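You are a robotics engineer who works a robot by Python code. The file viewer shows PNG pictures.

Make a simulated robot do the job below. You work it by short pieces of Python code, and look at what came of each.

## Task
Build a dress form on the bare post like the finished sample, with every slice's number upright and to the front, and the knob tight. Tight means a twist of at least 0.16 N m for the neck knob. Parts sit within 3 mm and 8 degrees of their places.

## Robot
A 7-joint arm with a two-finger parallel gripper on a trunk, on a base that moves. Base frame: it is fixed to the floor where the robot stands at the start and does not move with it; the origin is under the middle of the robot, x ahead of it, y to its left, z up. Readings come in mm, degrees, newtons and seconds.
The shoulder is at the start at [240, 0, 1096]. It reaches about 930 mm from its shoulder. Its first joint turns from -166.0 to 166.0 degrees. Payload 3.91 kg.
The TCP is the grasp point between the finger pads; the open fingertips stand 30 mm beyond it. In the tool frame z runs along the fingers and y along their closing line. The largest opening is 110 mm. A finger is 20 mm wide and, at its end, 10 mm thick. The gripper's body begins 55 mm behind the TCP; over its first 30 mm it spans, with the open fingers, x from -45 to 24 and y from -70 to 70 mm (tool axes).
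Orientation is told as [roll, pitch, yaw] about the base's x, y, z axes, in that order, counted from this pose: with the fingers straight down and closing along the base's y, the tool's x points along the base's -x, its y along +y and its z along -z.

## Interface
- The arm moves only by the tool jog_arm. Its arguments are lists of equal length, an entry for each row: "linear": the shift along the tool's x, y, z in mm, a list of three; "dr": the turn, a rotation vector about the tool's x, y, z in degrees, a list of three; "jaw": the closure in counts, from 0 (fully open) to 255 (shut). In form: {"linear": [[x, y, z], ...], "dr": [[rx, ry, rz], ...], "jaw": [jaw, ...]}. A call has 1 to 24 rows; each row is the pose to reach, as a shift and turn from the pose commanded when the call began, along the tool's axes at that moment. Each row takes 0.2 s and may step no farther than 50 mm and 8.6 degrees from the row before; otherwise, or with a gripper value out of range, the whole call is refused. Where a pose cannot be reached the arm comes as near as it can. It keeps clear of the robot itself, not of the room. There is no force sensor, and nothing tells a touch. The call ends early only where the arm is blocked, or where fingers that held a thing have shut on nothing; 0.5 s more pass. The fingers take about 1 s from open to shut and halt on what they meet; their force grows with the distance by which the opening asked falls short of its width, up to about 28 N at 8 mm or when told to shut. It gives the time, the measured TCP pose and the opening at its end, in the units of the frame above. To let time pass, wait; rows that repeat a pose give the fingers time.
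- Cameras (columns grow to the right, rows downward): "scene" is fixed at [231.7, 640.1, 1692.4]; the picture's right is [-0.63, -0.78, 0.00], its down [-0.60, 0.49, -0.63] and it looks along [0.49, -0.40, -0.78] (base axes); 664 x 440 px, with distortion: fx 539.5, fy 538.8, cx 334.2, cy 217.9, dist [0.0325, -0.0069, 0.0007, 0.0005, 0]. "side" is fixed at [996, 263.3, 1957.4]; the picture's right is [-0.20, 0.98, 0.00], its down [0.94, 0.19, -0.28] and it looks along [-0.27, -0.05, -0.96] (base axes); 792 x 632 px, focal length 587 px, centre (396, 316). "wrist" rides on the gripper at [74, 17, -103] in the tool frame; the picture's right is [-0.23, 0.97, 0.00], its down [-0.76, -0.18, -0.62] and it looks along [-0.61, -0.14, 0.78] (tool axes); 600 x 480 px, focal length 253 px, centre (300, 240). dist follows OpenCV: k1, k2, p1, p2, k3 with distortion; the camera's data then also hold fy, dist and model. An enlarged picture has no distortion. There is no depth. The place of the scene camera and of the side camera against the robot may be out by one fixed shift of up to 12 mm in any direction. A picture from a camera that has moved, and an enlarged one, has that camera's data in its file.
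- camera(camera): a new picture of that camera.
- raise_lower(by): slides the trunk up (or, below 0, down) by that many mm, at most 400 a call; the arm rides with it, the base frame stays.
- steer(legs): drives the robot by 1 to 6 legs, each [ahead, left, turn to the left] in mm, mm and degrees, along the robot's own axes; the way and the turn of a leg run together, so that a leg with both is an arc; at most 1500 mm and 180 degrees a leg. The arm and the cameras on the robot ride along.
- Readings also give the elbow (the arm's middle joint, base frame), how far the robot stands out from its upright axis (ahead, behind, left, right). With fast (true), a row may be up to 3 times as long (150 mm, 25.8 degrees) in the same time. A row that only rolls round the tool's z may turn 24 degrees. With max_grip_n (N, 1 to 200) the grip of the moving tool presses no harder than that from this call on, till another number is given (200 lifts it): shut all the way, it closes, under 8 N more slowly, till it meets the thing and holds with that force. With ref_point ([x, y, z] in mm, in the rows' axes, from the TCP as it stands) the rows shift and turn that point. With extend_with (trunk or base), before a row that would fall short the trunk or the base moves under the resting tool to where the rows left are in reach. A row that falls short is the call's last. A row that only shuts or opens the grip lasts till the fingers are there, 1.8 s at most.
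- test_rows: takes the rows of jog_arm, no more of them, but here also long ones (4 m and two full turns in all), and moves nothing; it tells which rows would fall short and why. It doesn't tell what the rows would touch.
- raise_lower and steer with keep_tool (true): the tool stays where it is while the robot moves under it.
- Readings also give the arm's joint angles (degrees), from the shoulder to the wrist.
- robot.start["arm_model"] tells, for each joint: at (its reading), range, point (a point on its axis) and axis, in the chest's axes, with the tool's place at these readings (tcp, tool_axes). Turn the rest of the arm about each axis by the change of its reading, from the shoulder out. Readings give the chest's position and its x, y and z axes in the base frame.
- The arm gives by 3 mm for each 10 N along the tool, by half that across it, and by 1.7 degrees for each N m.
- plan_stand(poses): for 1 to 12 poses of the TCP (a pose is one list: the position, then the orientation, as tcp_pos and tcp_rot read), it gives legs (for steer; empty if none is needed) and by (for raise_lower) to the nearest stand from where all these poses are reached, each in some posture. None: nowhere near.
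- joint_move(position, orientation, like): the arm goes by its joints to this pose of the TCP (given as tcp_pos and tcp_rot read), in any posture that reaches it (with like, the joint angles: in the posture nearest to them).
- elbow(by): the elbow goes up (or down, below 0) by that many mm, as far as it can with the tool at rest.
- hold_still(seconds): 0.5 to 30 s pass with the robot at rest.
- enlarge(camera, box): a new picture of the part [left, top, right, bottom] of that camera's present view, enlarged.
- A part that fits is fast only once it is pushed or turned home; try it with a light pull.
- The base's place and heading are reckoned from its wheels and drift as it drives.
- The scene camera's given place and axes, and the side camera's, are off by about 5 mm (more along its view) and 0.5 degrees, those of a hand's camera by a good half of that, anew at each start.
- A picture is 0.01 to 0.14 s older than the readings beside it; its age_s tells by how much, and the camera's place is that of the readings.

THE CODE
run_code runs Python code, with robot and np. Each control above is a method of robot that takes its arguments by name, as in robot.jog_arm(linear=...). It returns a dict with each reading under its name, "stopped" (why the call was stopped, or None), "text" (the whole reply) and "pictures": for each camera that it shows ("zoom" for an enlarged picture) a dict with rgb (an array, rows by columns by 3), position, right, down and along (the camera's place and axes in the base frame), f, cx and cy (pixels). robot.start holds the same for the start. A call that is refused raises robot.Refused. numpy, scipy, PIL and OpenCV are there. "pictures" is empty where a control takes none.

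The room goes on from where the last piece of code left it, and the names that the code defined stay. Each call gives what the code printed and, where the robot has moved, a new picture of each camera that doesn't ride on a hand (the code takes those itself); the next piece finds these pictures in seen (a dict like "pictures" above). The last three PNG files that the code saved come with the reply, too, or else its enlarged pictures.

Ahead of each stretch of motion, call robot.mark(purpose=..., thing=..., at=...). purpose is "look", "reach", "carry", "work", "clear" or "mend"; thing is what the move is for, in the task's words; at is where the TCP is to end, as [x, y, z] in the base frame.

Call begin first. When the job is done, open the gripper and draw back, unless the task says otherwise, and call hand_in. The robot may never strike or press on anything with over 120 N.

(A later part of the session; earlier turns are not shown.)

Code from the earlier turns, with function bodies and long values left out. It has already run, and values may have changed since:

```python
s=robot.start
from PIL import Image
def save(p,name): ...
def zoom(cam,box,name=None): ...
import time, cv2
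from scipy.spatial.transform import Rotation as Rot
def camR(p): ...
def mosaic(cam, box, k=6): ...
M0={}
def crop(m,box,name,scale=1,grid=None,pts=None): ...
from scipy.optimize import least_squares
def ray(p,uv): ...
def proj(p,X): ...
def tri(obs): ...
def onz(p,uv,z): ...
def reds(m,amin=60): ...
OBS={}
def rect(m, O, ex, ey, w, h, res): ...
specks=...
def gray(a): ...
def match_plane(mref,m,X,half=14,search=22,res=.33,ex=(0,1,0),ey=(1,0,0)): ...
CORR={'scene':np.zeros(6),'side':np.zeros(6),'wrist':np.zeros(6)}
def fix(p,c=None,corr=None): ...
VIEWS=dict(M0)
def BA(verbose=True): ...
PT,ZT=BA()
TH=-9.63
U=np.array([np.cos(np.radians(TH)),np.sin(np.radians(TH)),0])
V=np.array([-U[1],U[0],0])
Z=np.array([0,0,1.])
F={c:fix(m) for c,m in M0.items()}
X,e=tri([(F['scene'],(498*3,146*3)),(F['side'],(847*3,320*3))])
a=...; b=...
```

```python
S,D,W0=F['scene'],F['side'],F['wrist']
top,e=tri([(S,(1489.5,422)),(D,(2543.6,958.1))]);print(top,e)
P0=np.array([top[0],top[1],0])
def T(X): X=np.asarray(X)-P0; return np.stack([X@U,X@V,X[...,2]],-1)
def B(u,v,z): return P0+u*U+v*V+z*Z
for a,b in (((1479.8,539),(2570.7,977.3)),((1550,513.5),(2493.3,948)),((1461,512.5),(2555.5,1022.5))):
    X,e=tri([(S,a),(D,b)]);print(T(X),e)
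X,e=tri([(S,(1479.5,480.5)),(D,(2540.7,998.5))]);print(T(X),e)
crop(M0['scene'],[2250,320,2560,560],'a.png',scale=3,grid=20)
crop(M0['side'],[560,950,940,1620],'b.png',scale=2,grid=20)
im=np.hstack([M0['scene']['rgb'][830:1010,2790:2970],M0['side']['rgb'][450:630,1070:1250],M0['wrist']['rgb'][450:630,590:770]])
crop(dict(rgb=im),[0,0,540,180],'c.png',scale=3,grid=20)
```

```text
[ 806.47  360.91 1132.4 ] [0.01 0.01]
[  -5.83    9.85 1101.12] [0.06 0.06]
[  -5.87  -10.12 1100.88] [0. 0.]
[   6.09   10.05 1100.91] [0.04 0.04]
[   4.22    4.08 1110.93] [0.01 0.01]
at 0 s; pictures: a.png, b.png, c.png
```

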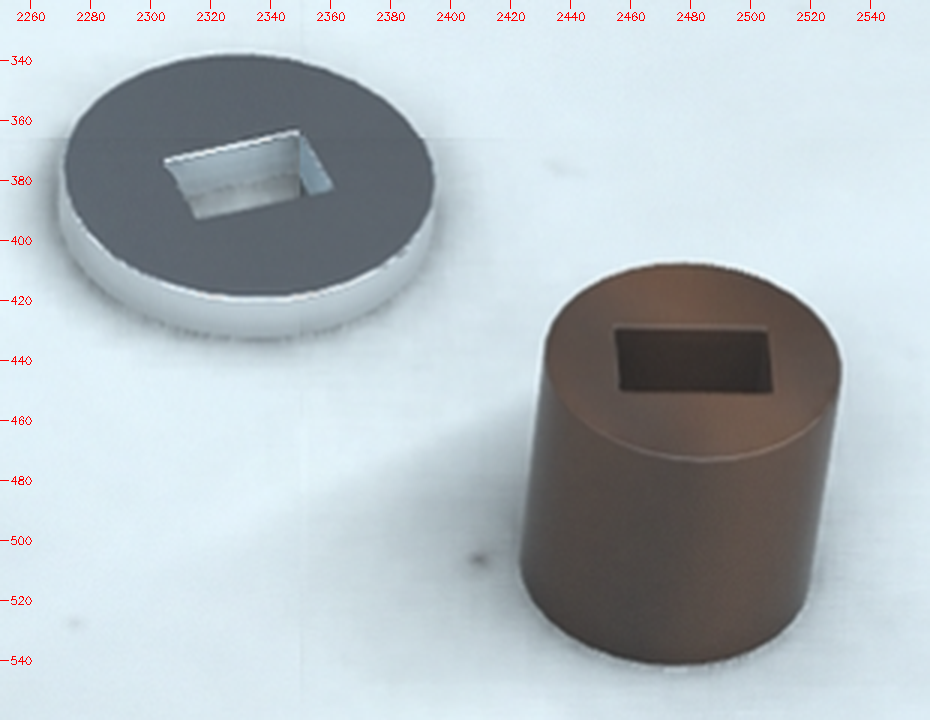

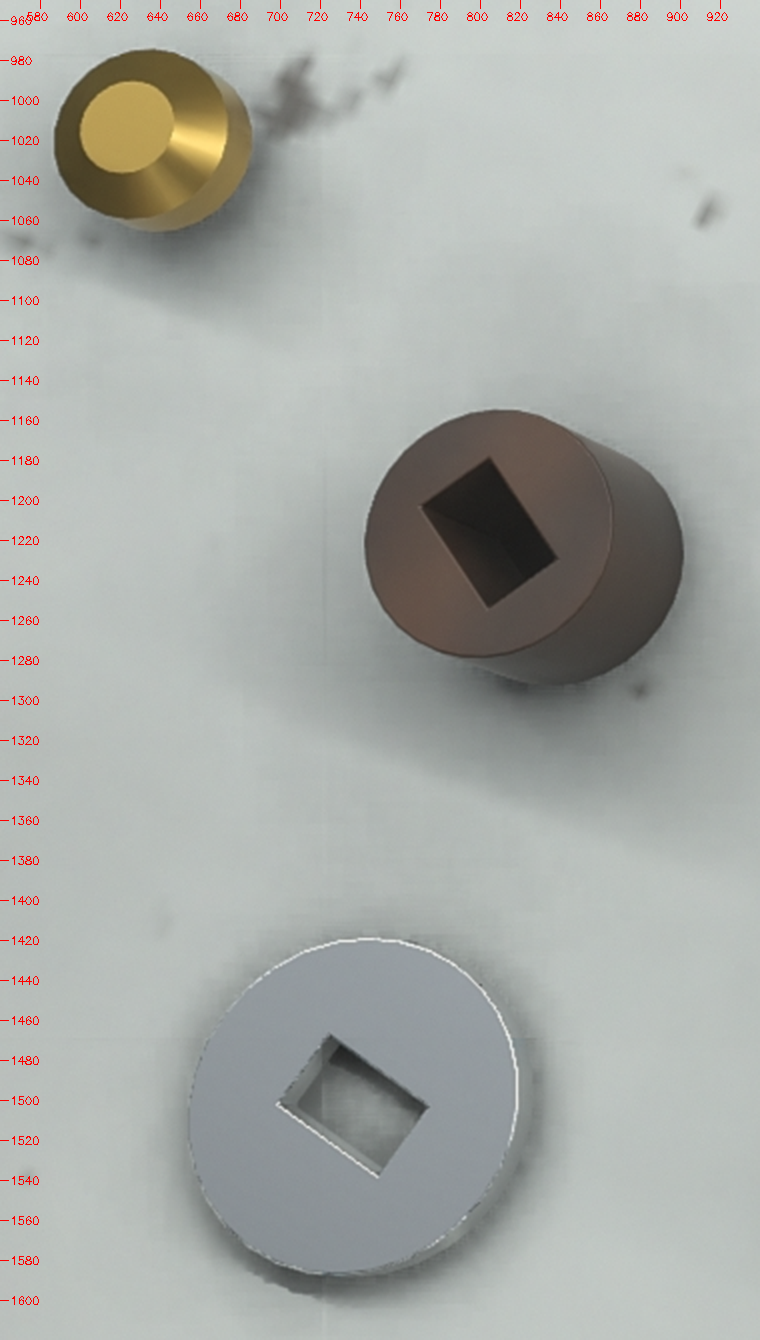

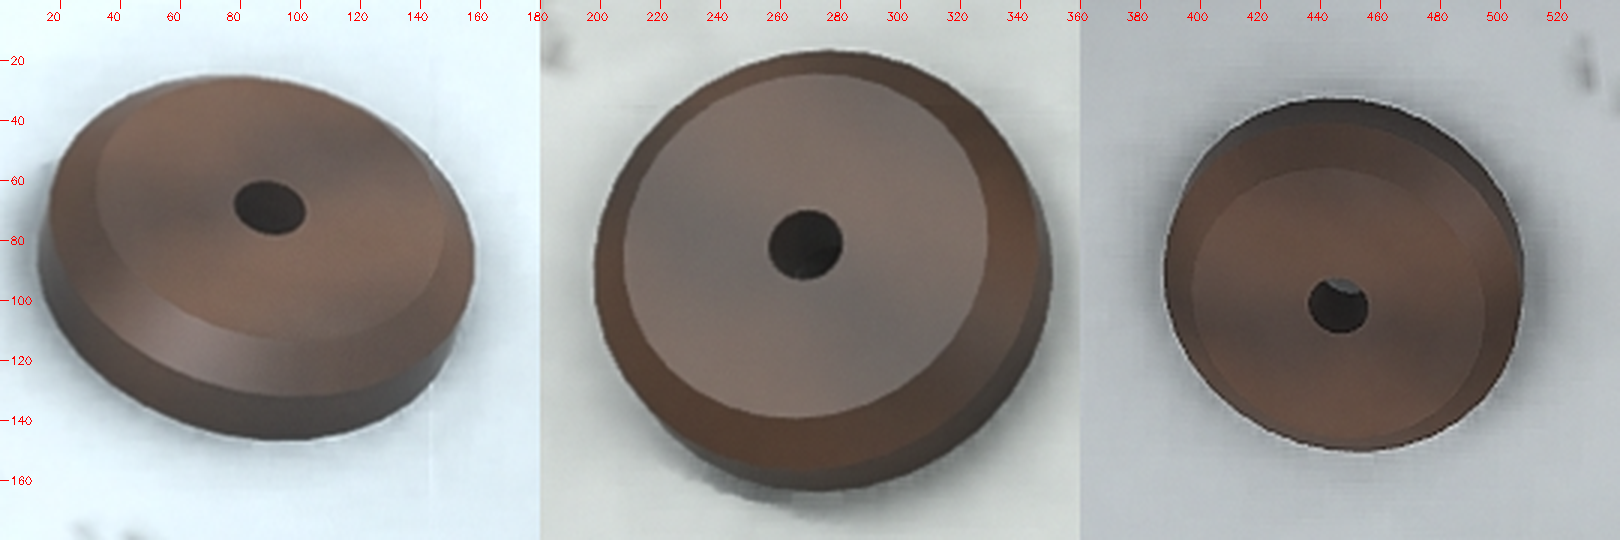

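```python
def quad(ps,pd):
    Q=[]
    for a,b in zip(ps,pd):
        X,e=tri([(S,a),(D,b)]);Q.append(X);print(X,e)
    Q=np.array(Q); l=(Q[1]-Q[0]+Q[2]-Q[3])/2; s_=(Q[3]-Q[0]+Q[2]-Q[1])/2
    print('centre',Q.mean(0),T(Q.mean(0)),'size',np.linalg.norm(l),np.linalg.norm(s_),'ang',np.degrees(np.arctan2(l[1],l[0])),np.degrees(np.arctan2(s_[1],s_[0]))); return Q
QW=quad([(2304.5,373),(2349.7,363),(2361,383),(2315.3,393)],[(753.5-4,1539),(698,1502),(725,1466.5),(774.7,1503.3)])
QS=quad([(2454.7,429),(2505.7,428.7),(2508,450.3),(2456.7,450.7)],[(838.5,1229),(804.3,1178.5),(770,1203.3),(804,1254)][::1][0:0]+[(804,1254),(770,1203.3),(804.3,1178.5),(838.5,1229)])
KN,e=tri([(S,(2712,438.5)),(D,(623.5,1013.3))]);print('knob',KN,e)
CP,e=tri([(S,(2880,899.3)),(D,(1070+88.7,450+81.7)),(W0,(590+86,450+102))]);print('cap',CP,e)
def rad(p,uv,C,z): return np.linalg.norm((onz(p,uv,z)-C)[:2])
print('washer R',rad(D,(819,1495),QW.mean(0),QW[:,2].mean()),'spacer R',rad(D,(742.5,1222),QS.mean(0),QS[:,2].mean()))
def circ(C,r,z,n=40): a=np.linspace(0,2*np.pi,n,endpoint=False); return np.c_[C[0]+r*np.cos(a),C[1]+r*np.sin(a),np.full(n,z)]
pts=np.vstack([circ(KN,8,KN[2]),circ(KN,15,KN[2]-7),circ(KN,15,KN[2]-19),circ(KN,10,ZT)])
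crop(S,[2620,380,2800,540],'a.png',scale=4,grid=20,pts=proj(S,pts))
pts=np.vstack([circ(CP,4.6,CP[2]),circ(CP,22,CP[2]),circ(CP,27,CP[2]-6),circ(CP,27,ZT)])
crop(S,[2790,830,2970,1010],'b.png',scale=4,grid=20,pts=proj(S,pts))
crop(S,[800,1620,1400,2180],'c.png',scale=2,grid=50)
```

```text
[1030.31 -156.68  718.46] [0.17 0.17]
[1022.24 -177.21  718.56] [0.08 0.08]
[1009.03 -171.85  718.51] [0.05 0.05]
[1017.35 -151.74  718.18] [0.05 0.05]
centre [1019.73 -164.37  718.43] [ 298.13 -482.2   718.43] size 21.909686767651397 14.057953735923178 ang -111.95317399114936 158.53583800294896
[ 936.09 -155.51  750.38] [0.12 0.12]
[ 921.97 -171.78  750.97] [0.03 0.03]
[ 911.53 -162.9   750.99] [0.03 0.03]
[ 925.63 -146.61  750.36] [0.12 0.12]
centre [ 923.81 -159.2   750.67] [ 202.69 -493.15  750.67] size 21.553045107851784 13.719763080584826 ang -130.91567594162632 139.5920062210431
knob [ 868.49 -244.85  740.81] [0.03 0.03]
cap [ 655.71 -116.08  724.3 ] [0.05 0.05 0.06]
washer R 27.79074702855343 spacer R 20.78596966270819
at 0 s; pictures: a.png, b.png, c.png
```

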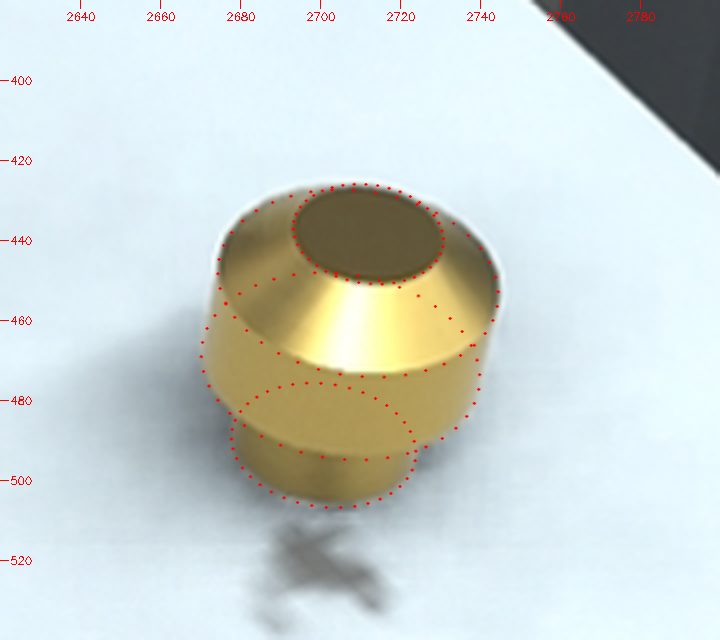

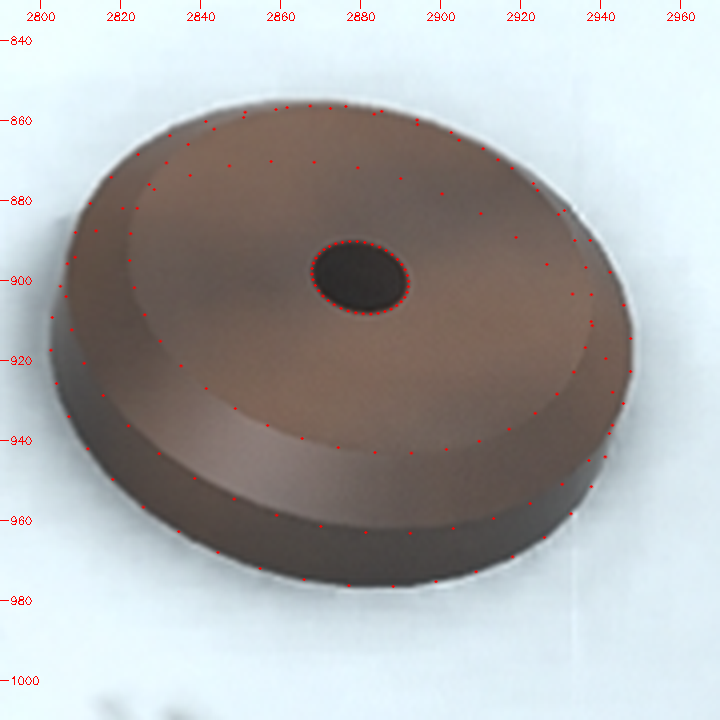

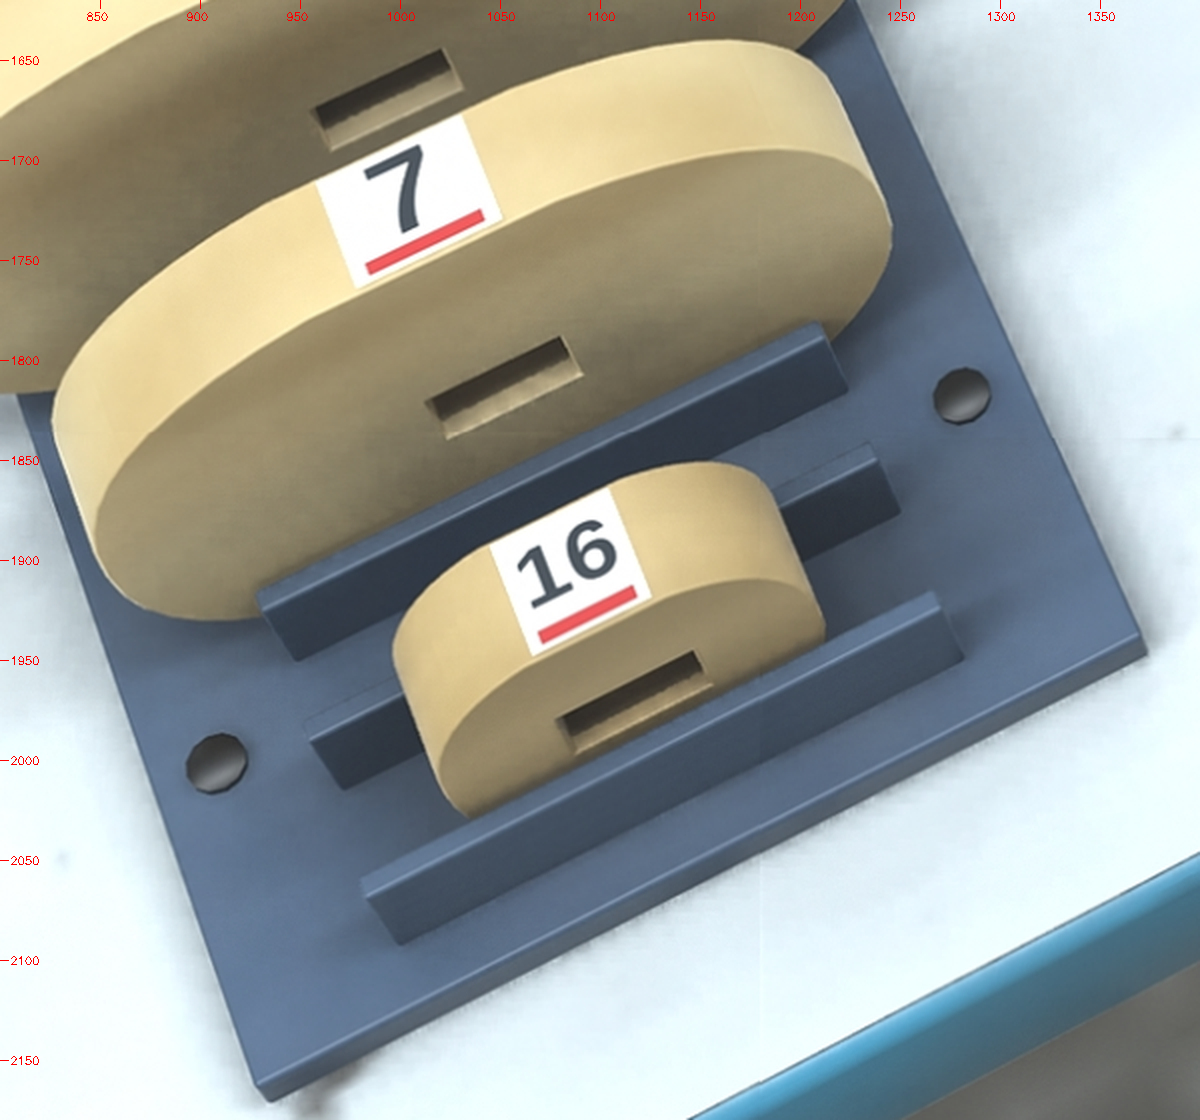

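```python
for n in range(1,17): print(n,T(PT['r%d'%n]))
def ruler(a,res,x0,y0,sx=1,sy=1,step=10):
    a=a.copy()
    for x in np.arange(-2000,2000,step):
        X=int((x-x0)*sx/res)
        if 0<X<a.shape[1]: cv2.line(a,(X,0),(X,8),(255,0,0),1); cv2.putText(a,str(x),(X-12,20),0,0.36,(255,0,0),1)
        Y=int((x-y0)*sy/res)
        if 0<Y<a.shape[0]: cv2.line(a,(0,Y),(8,Y),(255,0,0),1); cv2.putText(a,str(x),(10,Y+4),0,0.36,(255,0,0),1)
    return a
ims=[]
for n in (1,2,7,16):
    X=PT['r%d'%n]
    ims.append(ruler(rect(D,X+30*U+20*V,-V,-U,40,45,.1),.1,20,30,-1,-1,5))
Image.fromarray(np.hstack(ims)).save('a.png')
ims=[]
for n in range(1,17):
    X=PT['r%d'%n]-2.9*U
    ims.append(ruler(rect(S,X+100*V+10*Z,-V,-Z,200,130,.5),.5,100,10,-1,-1,20))
Image.fromarray(np.vstack([np.hstack(ims[i:i+4]) for i in (0,4,8,12)])).save('b.png')
crop(W0,[2380,780,2700,1240],'c.png',scale=2)
```

```text
1 [153.87 241.82 839.23]
2 [ 204.18 -241.7   844.57]
3 [ 153.81 -241.73  835.35]
4 [ 53.14 241.75 828.32]
5 [  53.11 -241.73  819.29]
6 [ -47.62 -241.72  810.2 ]
7 [-97.9  241.81 804.04]
8 [   2.78 -241.72  809.19]
9 [  2.79 241.7  817.18]
10 [ 103.44 -241.68  828.4 ]
11 [204.23 241.77 837.27]
12 [103.52 241.77 829.36]
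13 [-47.53 241.77 815.18]
14 [ -97.97 -241.72  798.13]
15 [-148.32 -241.69  782.07]
16 [-148.2   241.76  772.89]
at 0 s; pictures: a.png, b.png, c.png
```

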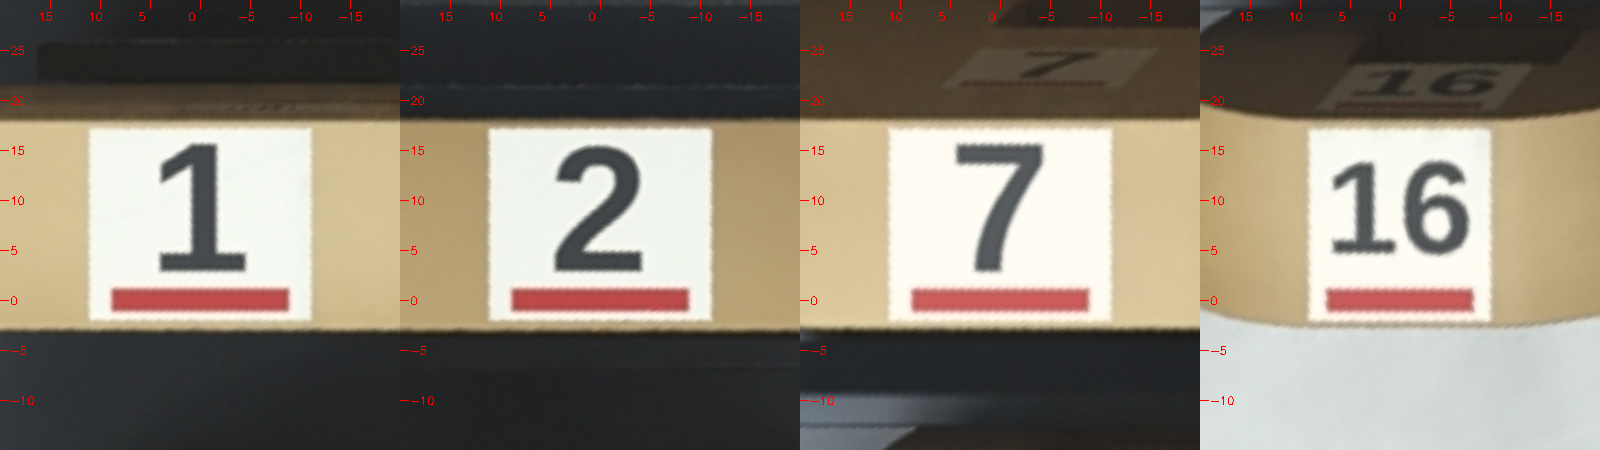

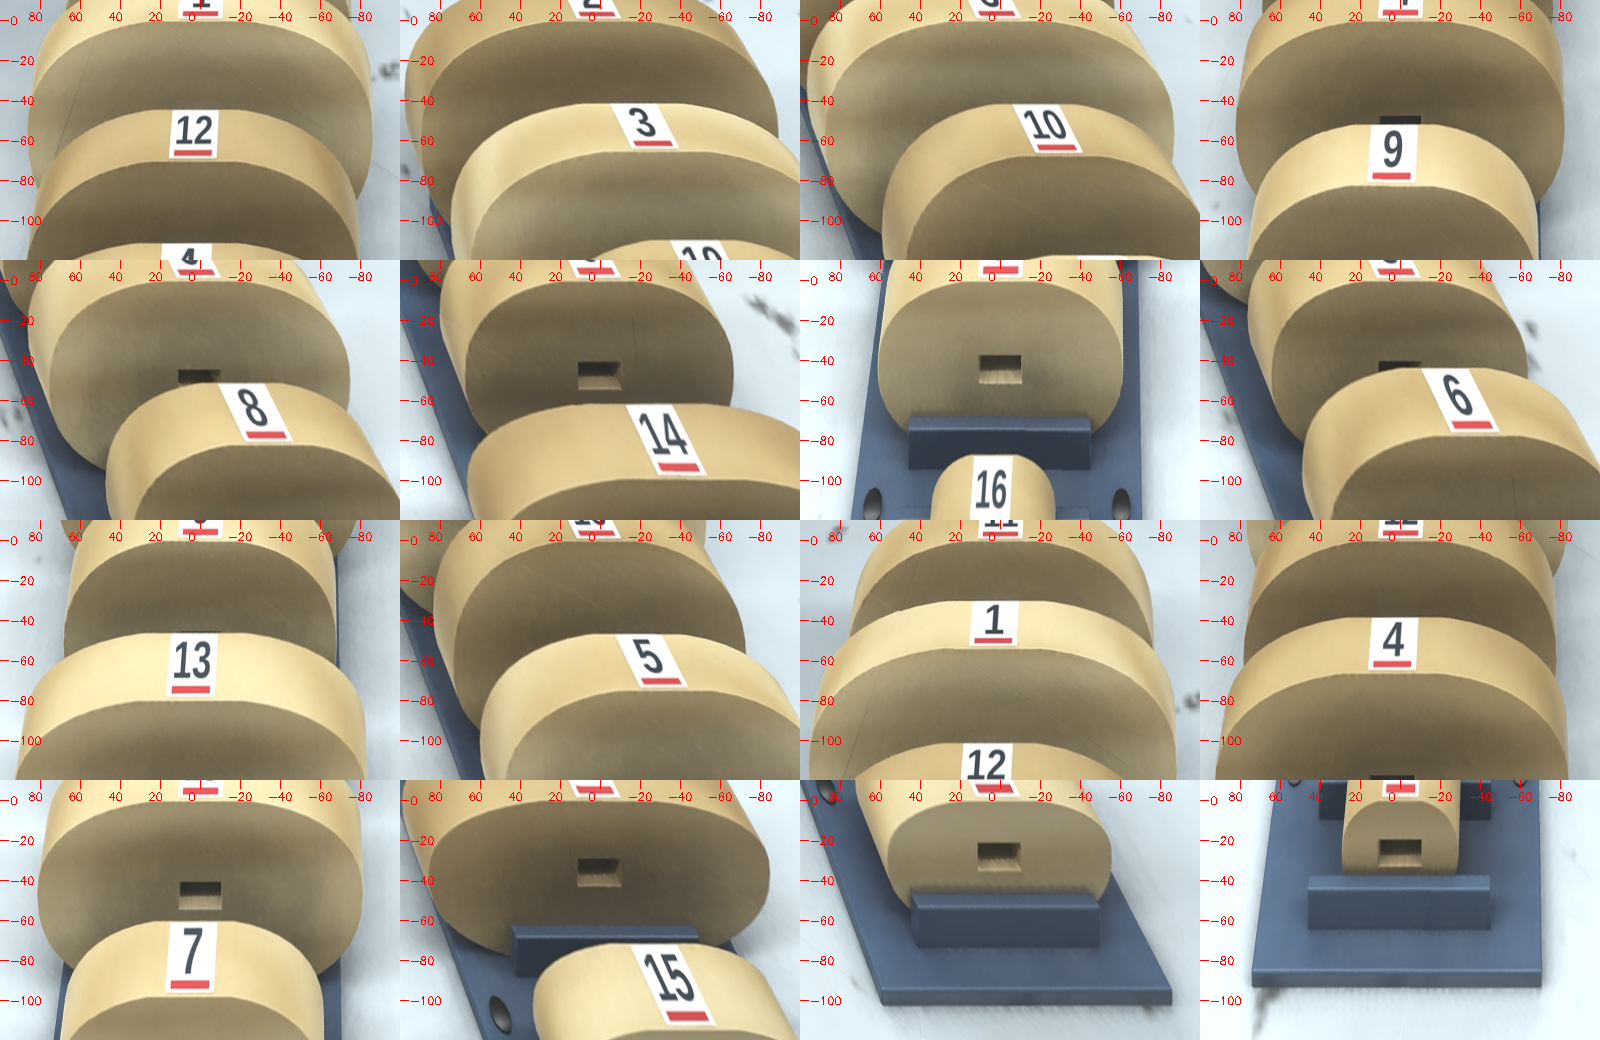

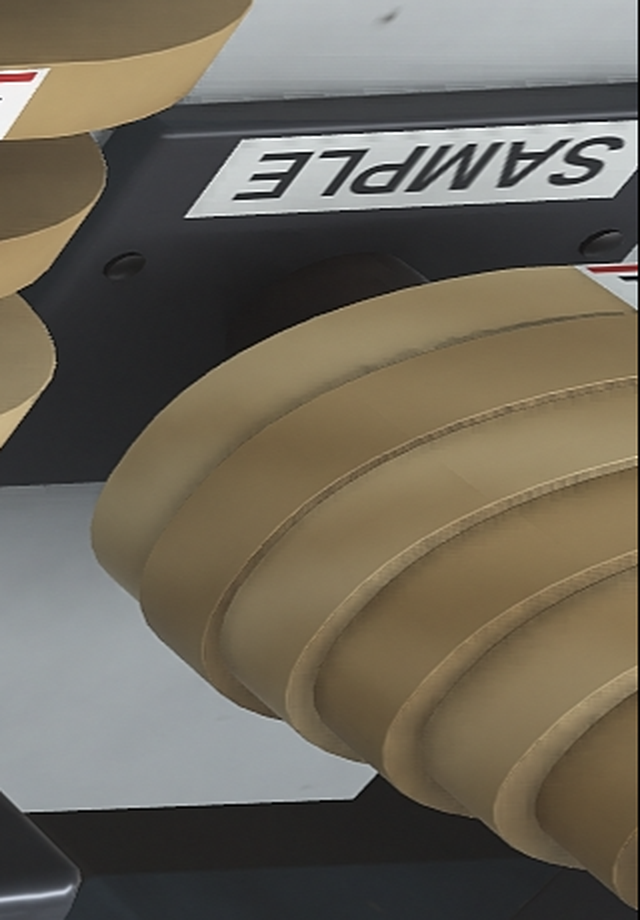

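```python
G1=fix(mosaic('scene',[545,0,664,140])); G2=fix(mosaic('side',[180,0,470,110]))
crop(G1,[0,0,714,840],'a.png',grid=50); crop(G2,[0,0,1740,660],'b.png',grid=50)
crop(S,[0,1300,400,1650],'c.png',scale=2,grid=20)
print(T(onz(S,(113*3,496*3),722)),T(onz(D,(1137*3,708*3),722)),T(onz(D,(1102*3,842*3),722)),T(onz(D,(1290*3,768*3),722)))
print(T([0,0,0]),T([240,0,1096]),T(onz(S,(1137*3,333*3),ZT)))
```

```text
[152.83 417.01 722.  ] [158.34 416.49 722.  ] [285.13 416.46 722.  ] [156.99 567.86 722.  ]
[-734.73 -490.73    0.  ] [-498.11 -450.58 1096.  ] [-200.27 -649.34  710.18]
at 0 s; pictures: a.png, b.png, c.png
```

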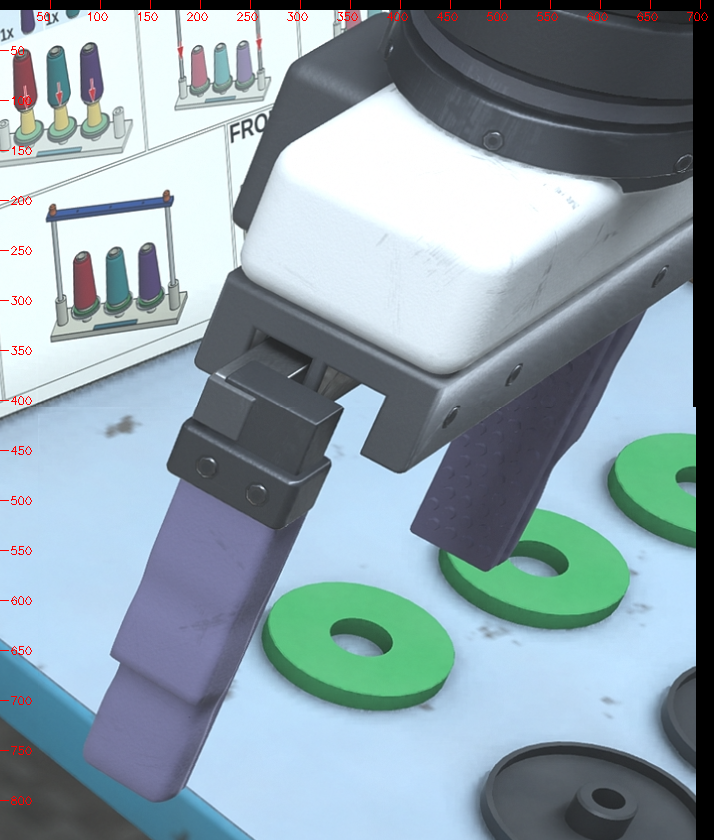

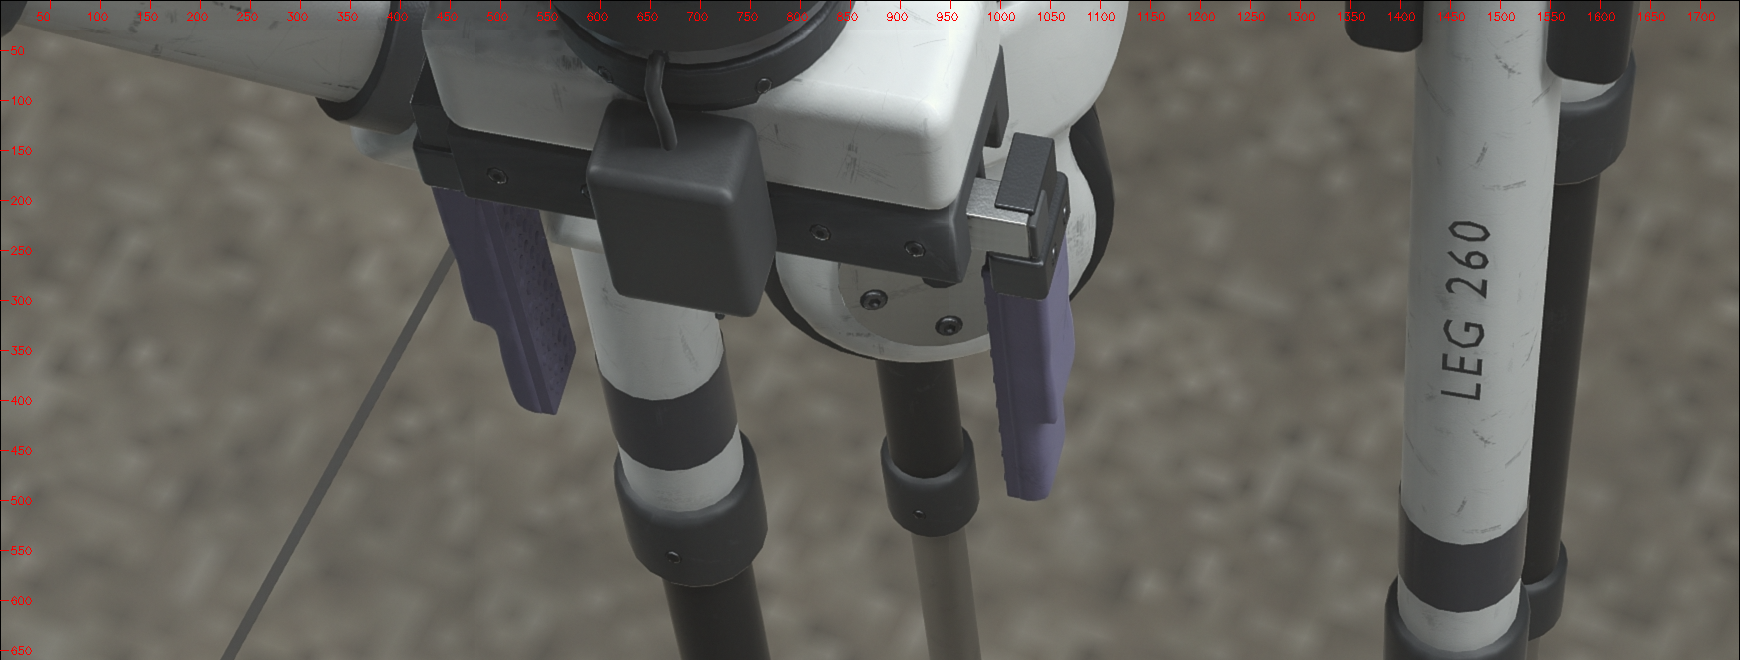

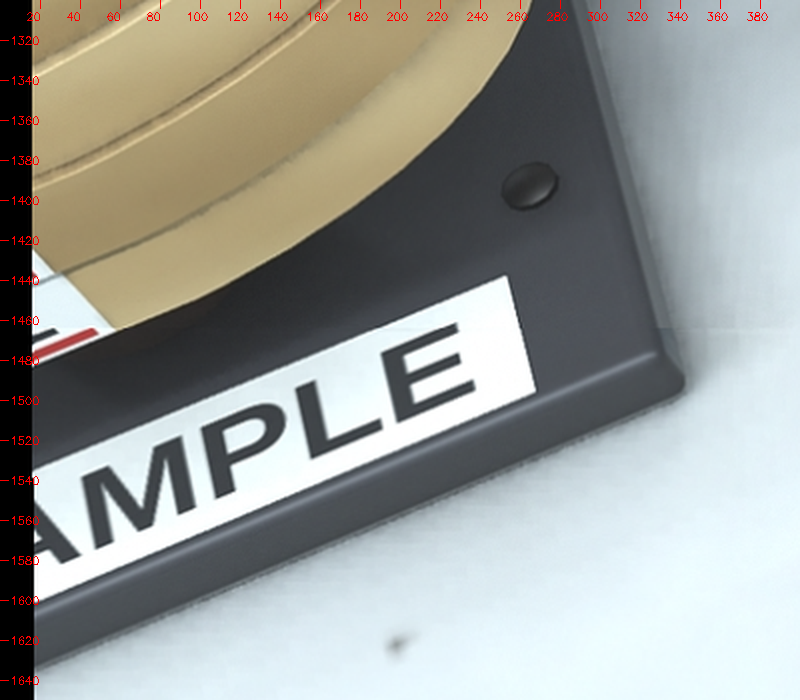

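```python
X,e=tri([(S,(48.5,1465.5)),(W0,(2674.5,915))]);print('sample slice1 underline end',T(X),e)
RD=np.diag([-1.,1,-1])
def rpy2R(r): return Rot.from_euler('xyz',r,degrees=True).as_matrix()@RD
def R2rpy(R): return Rot.from_matrix(R@RD).as_euler('xyz',degrees=True)
p0=np.array(s['tcp_pos']) if isinstance(s,dict) else None
st=robot.start;p0=np.array(st['tcp_pos']);R0=rpy2R(st['tcp_rot'])
for a,b in (((411,530),(556,414)),((486,571),(576,352))):
    X,e=tri([(G1,a),(G2,b)]);print((X-p0)@R0,e)
# finger profile
im=ruler(rect(G2,p0+R0@np.array([-10,-85,-70]),R0[:,1],R0[:,2],170,110,.15),.15,-85,-70)
Image.fromarray(im).save('a.png')
im=ruler(rect(W0,p0+R0@np.array([10,-85,-70]),R0[:,1],R0[:,2],170,110,.15),.15,-85,-70)
Image.fromarray(im).save('b.png')
print((M0['wrist']['position']-p0)@R0, R0.T@camR(M0['wrist']))
```

```text
sample slice1 underline end [165.05 484.41 775.84] [0.03 0.03]
[-14.56 -56.14  34.76] [0.05 0.05]
[  4.23 -56.31  35.14] [0.1 0.1]
[  71.3    17.18 -102.57] [[-0.23 -0.76 -0.61]
 [ 0.97 -0.17 -0.14]
 [ 0.   -0.62  0.78]]
at 0 s; pictures: a.png, b.png
```

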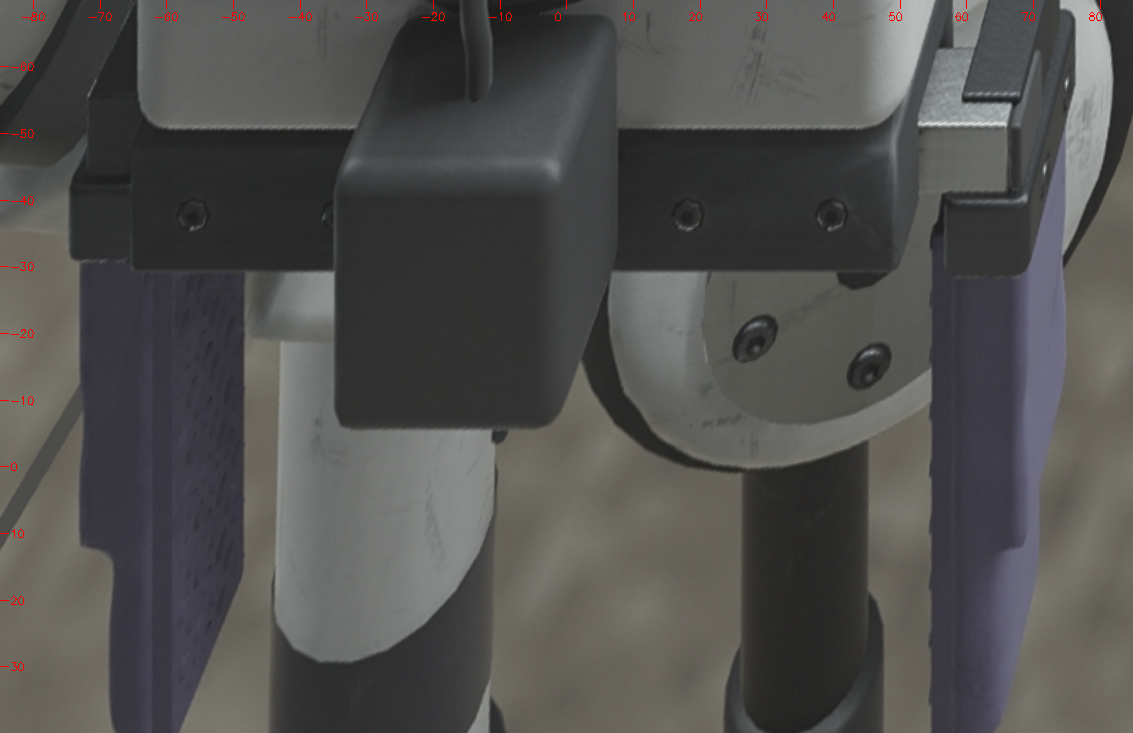

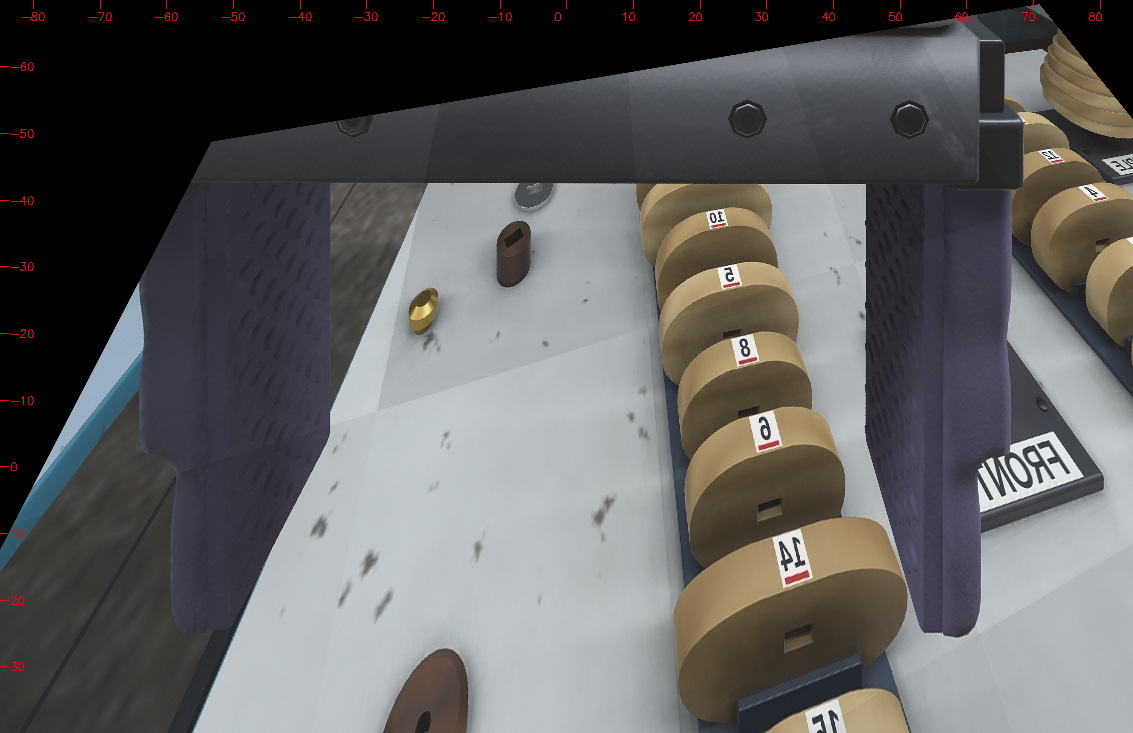

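```python
def tiles(items,name,half=30,scale=6,cols=4):
    ims=[]
    for it in items:
        m,uv=it[0],it[1]
        l,t=int(uv[0])-half,int(uv[1])-half
        crop(m,[l,t,l+2*half,t+2*half],'/tmp/t.bmp',scale=scale,grid=10 if half<=40 else 20 if half<=100 else 50,pts=it[2] if len(it)>2 else [uv]); ims.append(np.array(Image.open('/tmp/t.bmp')))
    while len(ims)%cols: ims.append(ims[0]*0)
    Image.fromarray(np.vstack([np.hstack(ims[i:i+cols]) for i in range(0,len(ims),cols)])).save(name)
tiles([(W0,(1472,442)),(W0,(1472,622)),(W0,(376,684)),(W0,(448,828)),(G1,(411,530)),(G1,(486,571)),(G2,(556,414)),(G2,(576,352)),(G2,(1006,495)),(G1,(187,790))],'a.png')
```

```text
at 0 s; pictures: a.png
```

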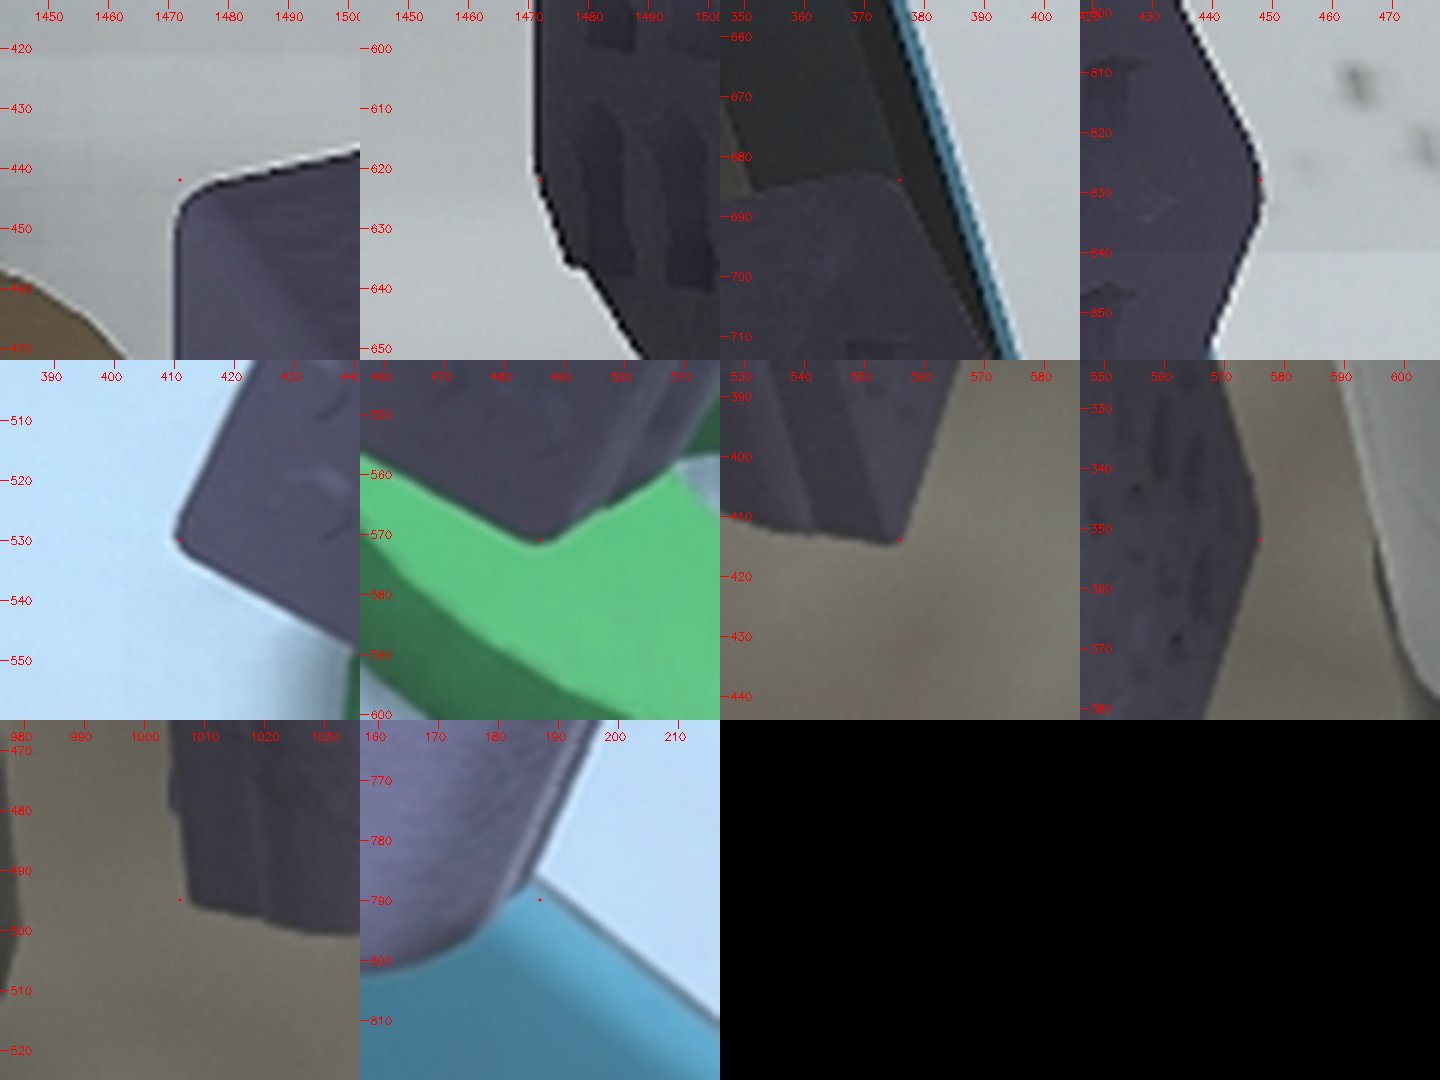

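```python
TOBS=[(M0['wrist'],p0,R0,55,[((1,1),(1471,443.5)),((-1,1),(1471,625)),((1,-1),(373.5,681.5)),((-1,-1),(450,828.5))]),
(G1,p0,R0,55,[((-1,-1),(408.3,531)),((1,-1),(486,573)),((1,1),(184,792))]),
(G2,p0,R0,55,[((-1,-1),(555.7,415.5)),((1,-1),(577,349)),((-1,1),(1007.5,496))])]
def BA(scale_prior=False):
    keys=list(OBS); X0=np.array([tri([(fix(VIEWS[c]),uv) for c,uv in OBS[k].items()])[0] for k in keys])
    def un(x): return {'scene':x[:6],'side':x[6:12],'wrist':x[12:18]},x[18],x[19:22],x[22:].reshape(-1,3)
    def res(x,split=False):
        co,zt,g,X=un(x); Vw={c:fix(m,corr=co) for c,m in VIEWS.items()}; r=[];names=[]
        for c in Vw:
            idx=[i for i,k in enumerate(keys) if c in OBS[k]]
            if idx:
                e=(proj(Vw[c],X[idx])-np.array([OBS[keys[i]][c] for i in idx]))/.3; r+=list(e.ravel()); names+=[(c,keys[i],ee) for i,ee in zip(idx,e)]
        for m,p,R,hw,l in TOBS:
            q=fix(m,corr=co)
            for (a,b),uv in l:
                e=(proj(q,p+R@np.array([a*(10+g[0]),b*(hw+g[1]),30+g[2]]))-uv)/1.5; r+=list(e)
                if split: print(m['cam'],a,b,e*1.5)
        if split: return names
        r+=[(X[i,2]-zt)/.1 for i,k in enumerate(keys) if k[0]=='s']+list(g/[.5,.5,.05])
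        for c,(a,b) in {'scene':(9,.4),'side':(9,.4),'wrist':(3,.25)}.items(): r+=list(co[c][:3]/a)+list(co[c][3:]/b)
        if scale_prior: r.append((np.linalg.norm(X[keys.index('r2'),:2]-X[keys.index('r11'),:2])-480)/.05)
        return np.array(r)
    x0=np.r_[CORR['scene'],CORR['side'],CORR['wrist'],715,0,0,0,X0.ravel()]
    s=least_squares(res,x0,loss='soft_l1',f_scale=2); co,zt,g,X=un(s.x)
    CORR.update(co)
    nm=res(s.x,True); print('rms px',.3*np.sqrt(np.mean([e@e for _,_,e in nm])),[(a,b,e) for a,b,e in nm if e@e>9],g,s.cost)
    return dict(zip(keys,X)),zt
for sp in (False,True):
    PT,ZT=BA(sp); print(CORR,ZT)
    a=PT['r2']-PT['r15'];print(np.degrees(np.arctan2(a[1],a[0])),np.linalg.norm(a[:2])/7,np.linalg.norm((PT['r2']-PT['r11'])[:2]))
    F={c:fix(m) for c,m in M0.items()};S,D,W0=F['scene'],F['side'],F['wrist']
    top,e=tri([(S,(1489.5,422)),(D,(2543.6,958.1))]);print(top,e,(W0['position']-p0)@R0)
```

```text
wrist 1 1 [0.11 0.1 ]
wrist -1 1 [ 0.17 -0.41]
wrist 1 -1 [ 0.1  -0.34]
wrist -1 -1 [0.08 0.32]
scene -1 -1 [0.81 0.39]
scene 1 -1 [1.24 0.53]
scene 1 1 [ 0.99 -3.61]
side -1 -1 [0.49 1.14]
side 1 -1 [0.04 1.12]
side -1 1 [0.3  0.82]
rms px 0.14933875469312727 [] [-0.28  0.51  0.  ] 24.24124088095176
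{'scene': array([-0.91,  5.45,  7.67,  0.19, -0.26,  0.52]), 'side': array([ 4.17, -1.88, 14.7 ,  0.07,  0.19, -0.31]), 'wrist': array([-2.19, -0.06, -6.41,  0.07,  0.08,  0.27])} 722.168801652659
-9.72555681805187 49.715570021288855 477.26808029770245
[ 797.66  356.14 1138.9 ] [0.01 0.01] [  75.74   15.97 -107.54]
wrist 1 1 [0.09 0.12]
wrist -1 1 [ 0.15 -0.4 ]
wrist 1 -1 [ 0.14 -0.34]
wrist -1 -1 [0.12 0.31]
scene -1 -1 [0.82 0.38]
scene 1 -1 [1.24 0.51]
scene 1 1 [ 1.03 -3.66]
side -1 -1 [0.52 1.1 ]
side 1 -1 [0.06 1.09]
side -1 1 [0.26 0.77]
rms px 0.14951813690458543 [] [-0.23  0.82  0.  ] 24.592728156351118
{'scene': array([-2.82,  6.25,  3.7 ,  0.19, -0.26,  0.52]), 'side': array([ 4.86,  0.12,  9.88,  0.07,  0.19, -0.31]), 'wrist': array([-2.2 ,  0.08, -7.28,  0.07,  0.08,  0.27])} 719.2504406963384
-9.725614479772043 49.99949169760452 479.999357427487
[ 799.64  357.97 1138.37] [0.01 0.01] [  76.16   16.06 -108.31]
at 0 s; pictures: none, as the robot has not moved
```

```python
def setframe():
    global TH,U,V,P0,S,D,W0,F,top,QW,QS,KN,CP
    F={c:fix(m) for c,m in M0.items()};S,D,W0=F['scene'],F['side'],F['wrist']
    a=PT['r2']-PT['r15']+PT['r11']-PT['r16'];TH=np.degrees(np.arctan2(a[1],a[0]))
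    U=np.array([np.cos(np.radians(TH)),np.sin(np.radians(TH)),0]);V=np.array([-U[1],U[0],0])
    top,e=tri([(S,(1489.5,422)),(D,(2543.6,958.1))]);P0=np.array([top[0],top[1],0])
    q=lambda ps,pd:np.array([tri([(S,a),(D,b)])[0] for a,b in zip(ps,pd)])
    QW=q([(2304.5,373),(2349.7,363),(2361,383),(2315.3,393)],[(749.5,1539),(698,1502),(725,1466.5),(774.7,1503.3)])
    QS=q([(2454.7,429),(2505.7,428.7),(2508,450.3),(2456.7,450.7)],[(804,1254),(770,1203.3),(804.3,1178.5),(838.5,1229)])
    KN,e=tri([(S,(2712,438.5)),(D,(623.5,1013.3))]);CP,e=tri([(S,(2880,899.3)),(D,(1158.7,531.7)),(W0,(676,552))])
    print('TH',TH,'top',top,'ZT',ZT,'washer',T(QW.mean(0)),'spacer',T(QS.mean(0)),'knob',T(KN),'cap',T(CP))
setframe()
AM=robot.start['arm_model'];AT=np.array(AM['at']);AX=np.array(AM['axis']);AX/=np.linalg.norm(AX,axis=1)[:,None];AP=np.array(AM['point']);RG=np.array(AM['range'])
def rod(a,t):
    K=np.array([[0,-a[2],a[1]],[a[2],0,-a[0]],[-a[1],a[0],0]]);return np.eye(3)+np.sin(t)*K+(1-np.cos(t))*K@K
def FK(q):
    R=np.eye(3);t=np.zeros(3);ax=[];pt=[]
    for i in range(7):
        ax.append(R@AX[i]);pt.append(R@AP[i]+t)
        Ri=rod(AX[i],np.radians(q[i]-AT[i]));t=t+R@(AP[i]-Ri@AP[i]);R=R@Ri
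    return R@np.array(AM['tcp'])+t,R@np.array(AM['tool_axes']).T,np.array(ax),np.array(pt)
for x in FK(np.zeros(7)):print(x)
for j4 in (2,10,20,30,147):
    pt=FK([0,0,0,j4,0,0,0])[3];print(j4,np.linalg.norm(pt[5]-pt[1]))
print(T([0,0,0]),T([240,0,1096]),T(onz(S,(1137*3,333*3),ZT)))
for uv in ((323,216),(415,234),(344,149),(432,165)): print(onz(fix(robot.start['pictures']['side'],'side'),uv,5))
print('other table',T(tri([(fix(robot.start['pictures']['side'],'side'),(130,180)),(fix(robot.start['pictures']['scene'],'scene'),(643,181))])[0]))
```

```text
TH -9.724728355960059 top [ 799.64  357.97 1138.37] ZT 719.2504406963384 washer [ 295.87 -478.69  727.42] spacer [ 201.13 -489.57  759.42] knob [ 161.21 -582.6   749.63] cap [ -68.46 -491.9   733.26]
[  99.87    0.13 -924.91]
[[-1.  0. -0.]
 [ 0.  1.  0.]
 [ 0.  0. -1.]]
[[ 0.  0. -1.]
 [-0. -1.  0.]
 [-0.  0. -1.]
 [-0. -1. -0.]
 [-0.  0. -1.]
 [-0. -1. -0.]
 [-0.  0. -1.]]
[[ 100.      0.    100.  ]
 [ 100.      0.      0.  ]
 [ 100.02    0.03 -107.99]
 [ 135.28    0.07 -359.97]
 [  99.97    0.05 -475.13]
 [  99.93    0.05 -719.91]
 [  99.94    0.08 -789.91]]
2 721.0288123317717
10 723.3216139977304
20 721.2323868759975
30 713.6541458301815
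147 272.1784720814674
[-727.68 -487.9     0.  ] [-491.13 -447.36 1096.  ] [-198.94 -644.65  719.25]
[ 123.93 -171.58    5.  ]
[125.53 168.21   5.  ]
[-159.76 -159.25    5.  ]
[-160.81  176.5     5.  ]
other table [-199.41 -857.89  755.39]
at 0 s; pictures: none, as the robot has not moved
```

```python
def toolR(zdir,xdir):
    z=np.array(zdir,float);z/=np.linalg.norm(z);x=np.array(xdir,float);x-=z*(x@z);x/=np.linalg.norm(x);return np.c_[x,np.cross(z,x),z]
def rows(poses,pc,Rc):
    return [list(map(float,(p-pc)@Rc)) for p,R in poses],[list(map(float,Rot.from_matrix(Rc.T@R).as_rotvec(degrees=True))) for p,R in poses]
def tiltR(az,phi,camup=True):
    a=np.radians(az);f=np.radians(phi);z=np.array([np.cos(a)*np.sin(f),np.sin(a)*np.sin(f),-np.cos(f)])
    x=np.array([np.cos(a)*np.cos(f),np.sin(a)*np.cos(f),np.sin(f)]);return toolR(z,x if camup else -x)
for cu in (True,False):
    R=tiltR(0,50,cu);l,d=rows([(QS.mean(0)-20*Z-15*R[:,2],R)],p0,R0)
    r=robot.test_rows(linear=l,dr=d,jaw=[0]);print({k:v for k,v in r.items()})
R=toolR(U,V);R2=toolR(-Z,V)
print(robot.plan_stand(poses=[list(B(-50,0,1160))+list(R2rpy(R)),list(B(-50,0,800))+list(R2rpy(R)),list(B(210,240,850))+list(R2rpy(R2)),list(B(210,-240,850))+list(R2rpy(R2))]))
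p=zoom('side',[100,0,500,260],'a.png')
```

```text
{'stopped': None, 'text': 'every row is in reach', 'every row is in reach': '', 'pictures': {}}
{'stopped': None, 'text': 'every row is in reach', 'every row is in reach': '', 'pictures': {}}
{'stopped': None, 'text': 'legs: [[375.0, 675.0, 0.0]]\nby: 0.0', 'legs': [[375.0, 675.0, 0.0]], 'by': 0.0, 'pictures': {}}
at 0 s; pictures: scene, side, a.png
```

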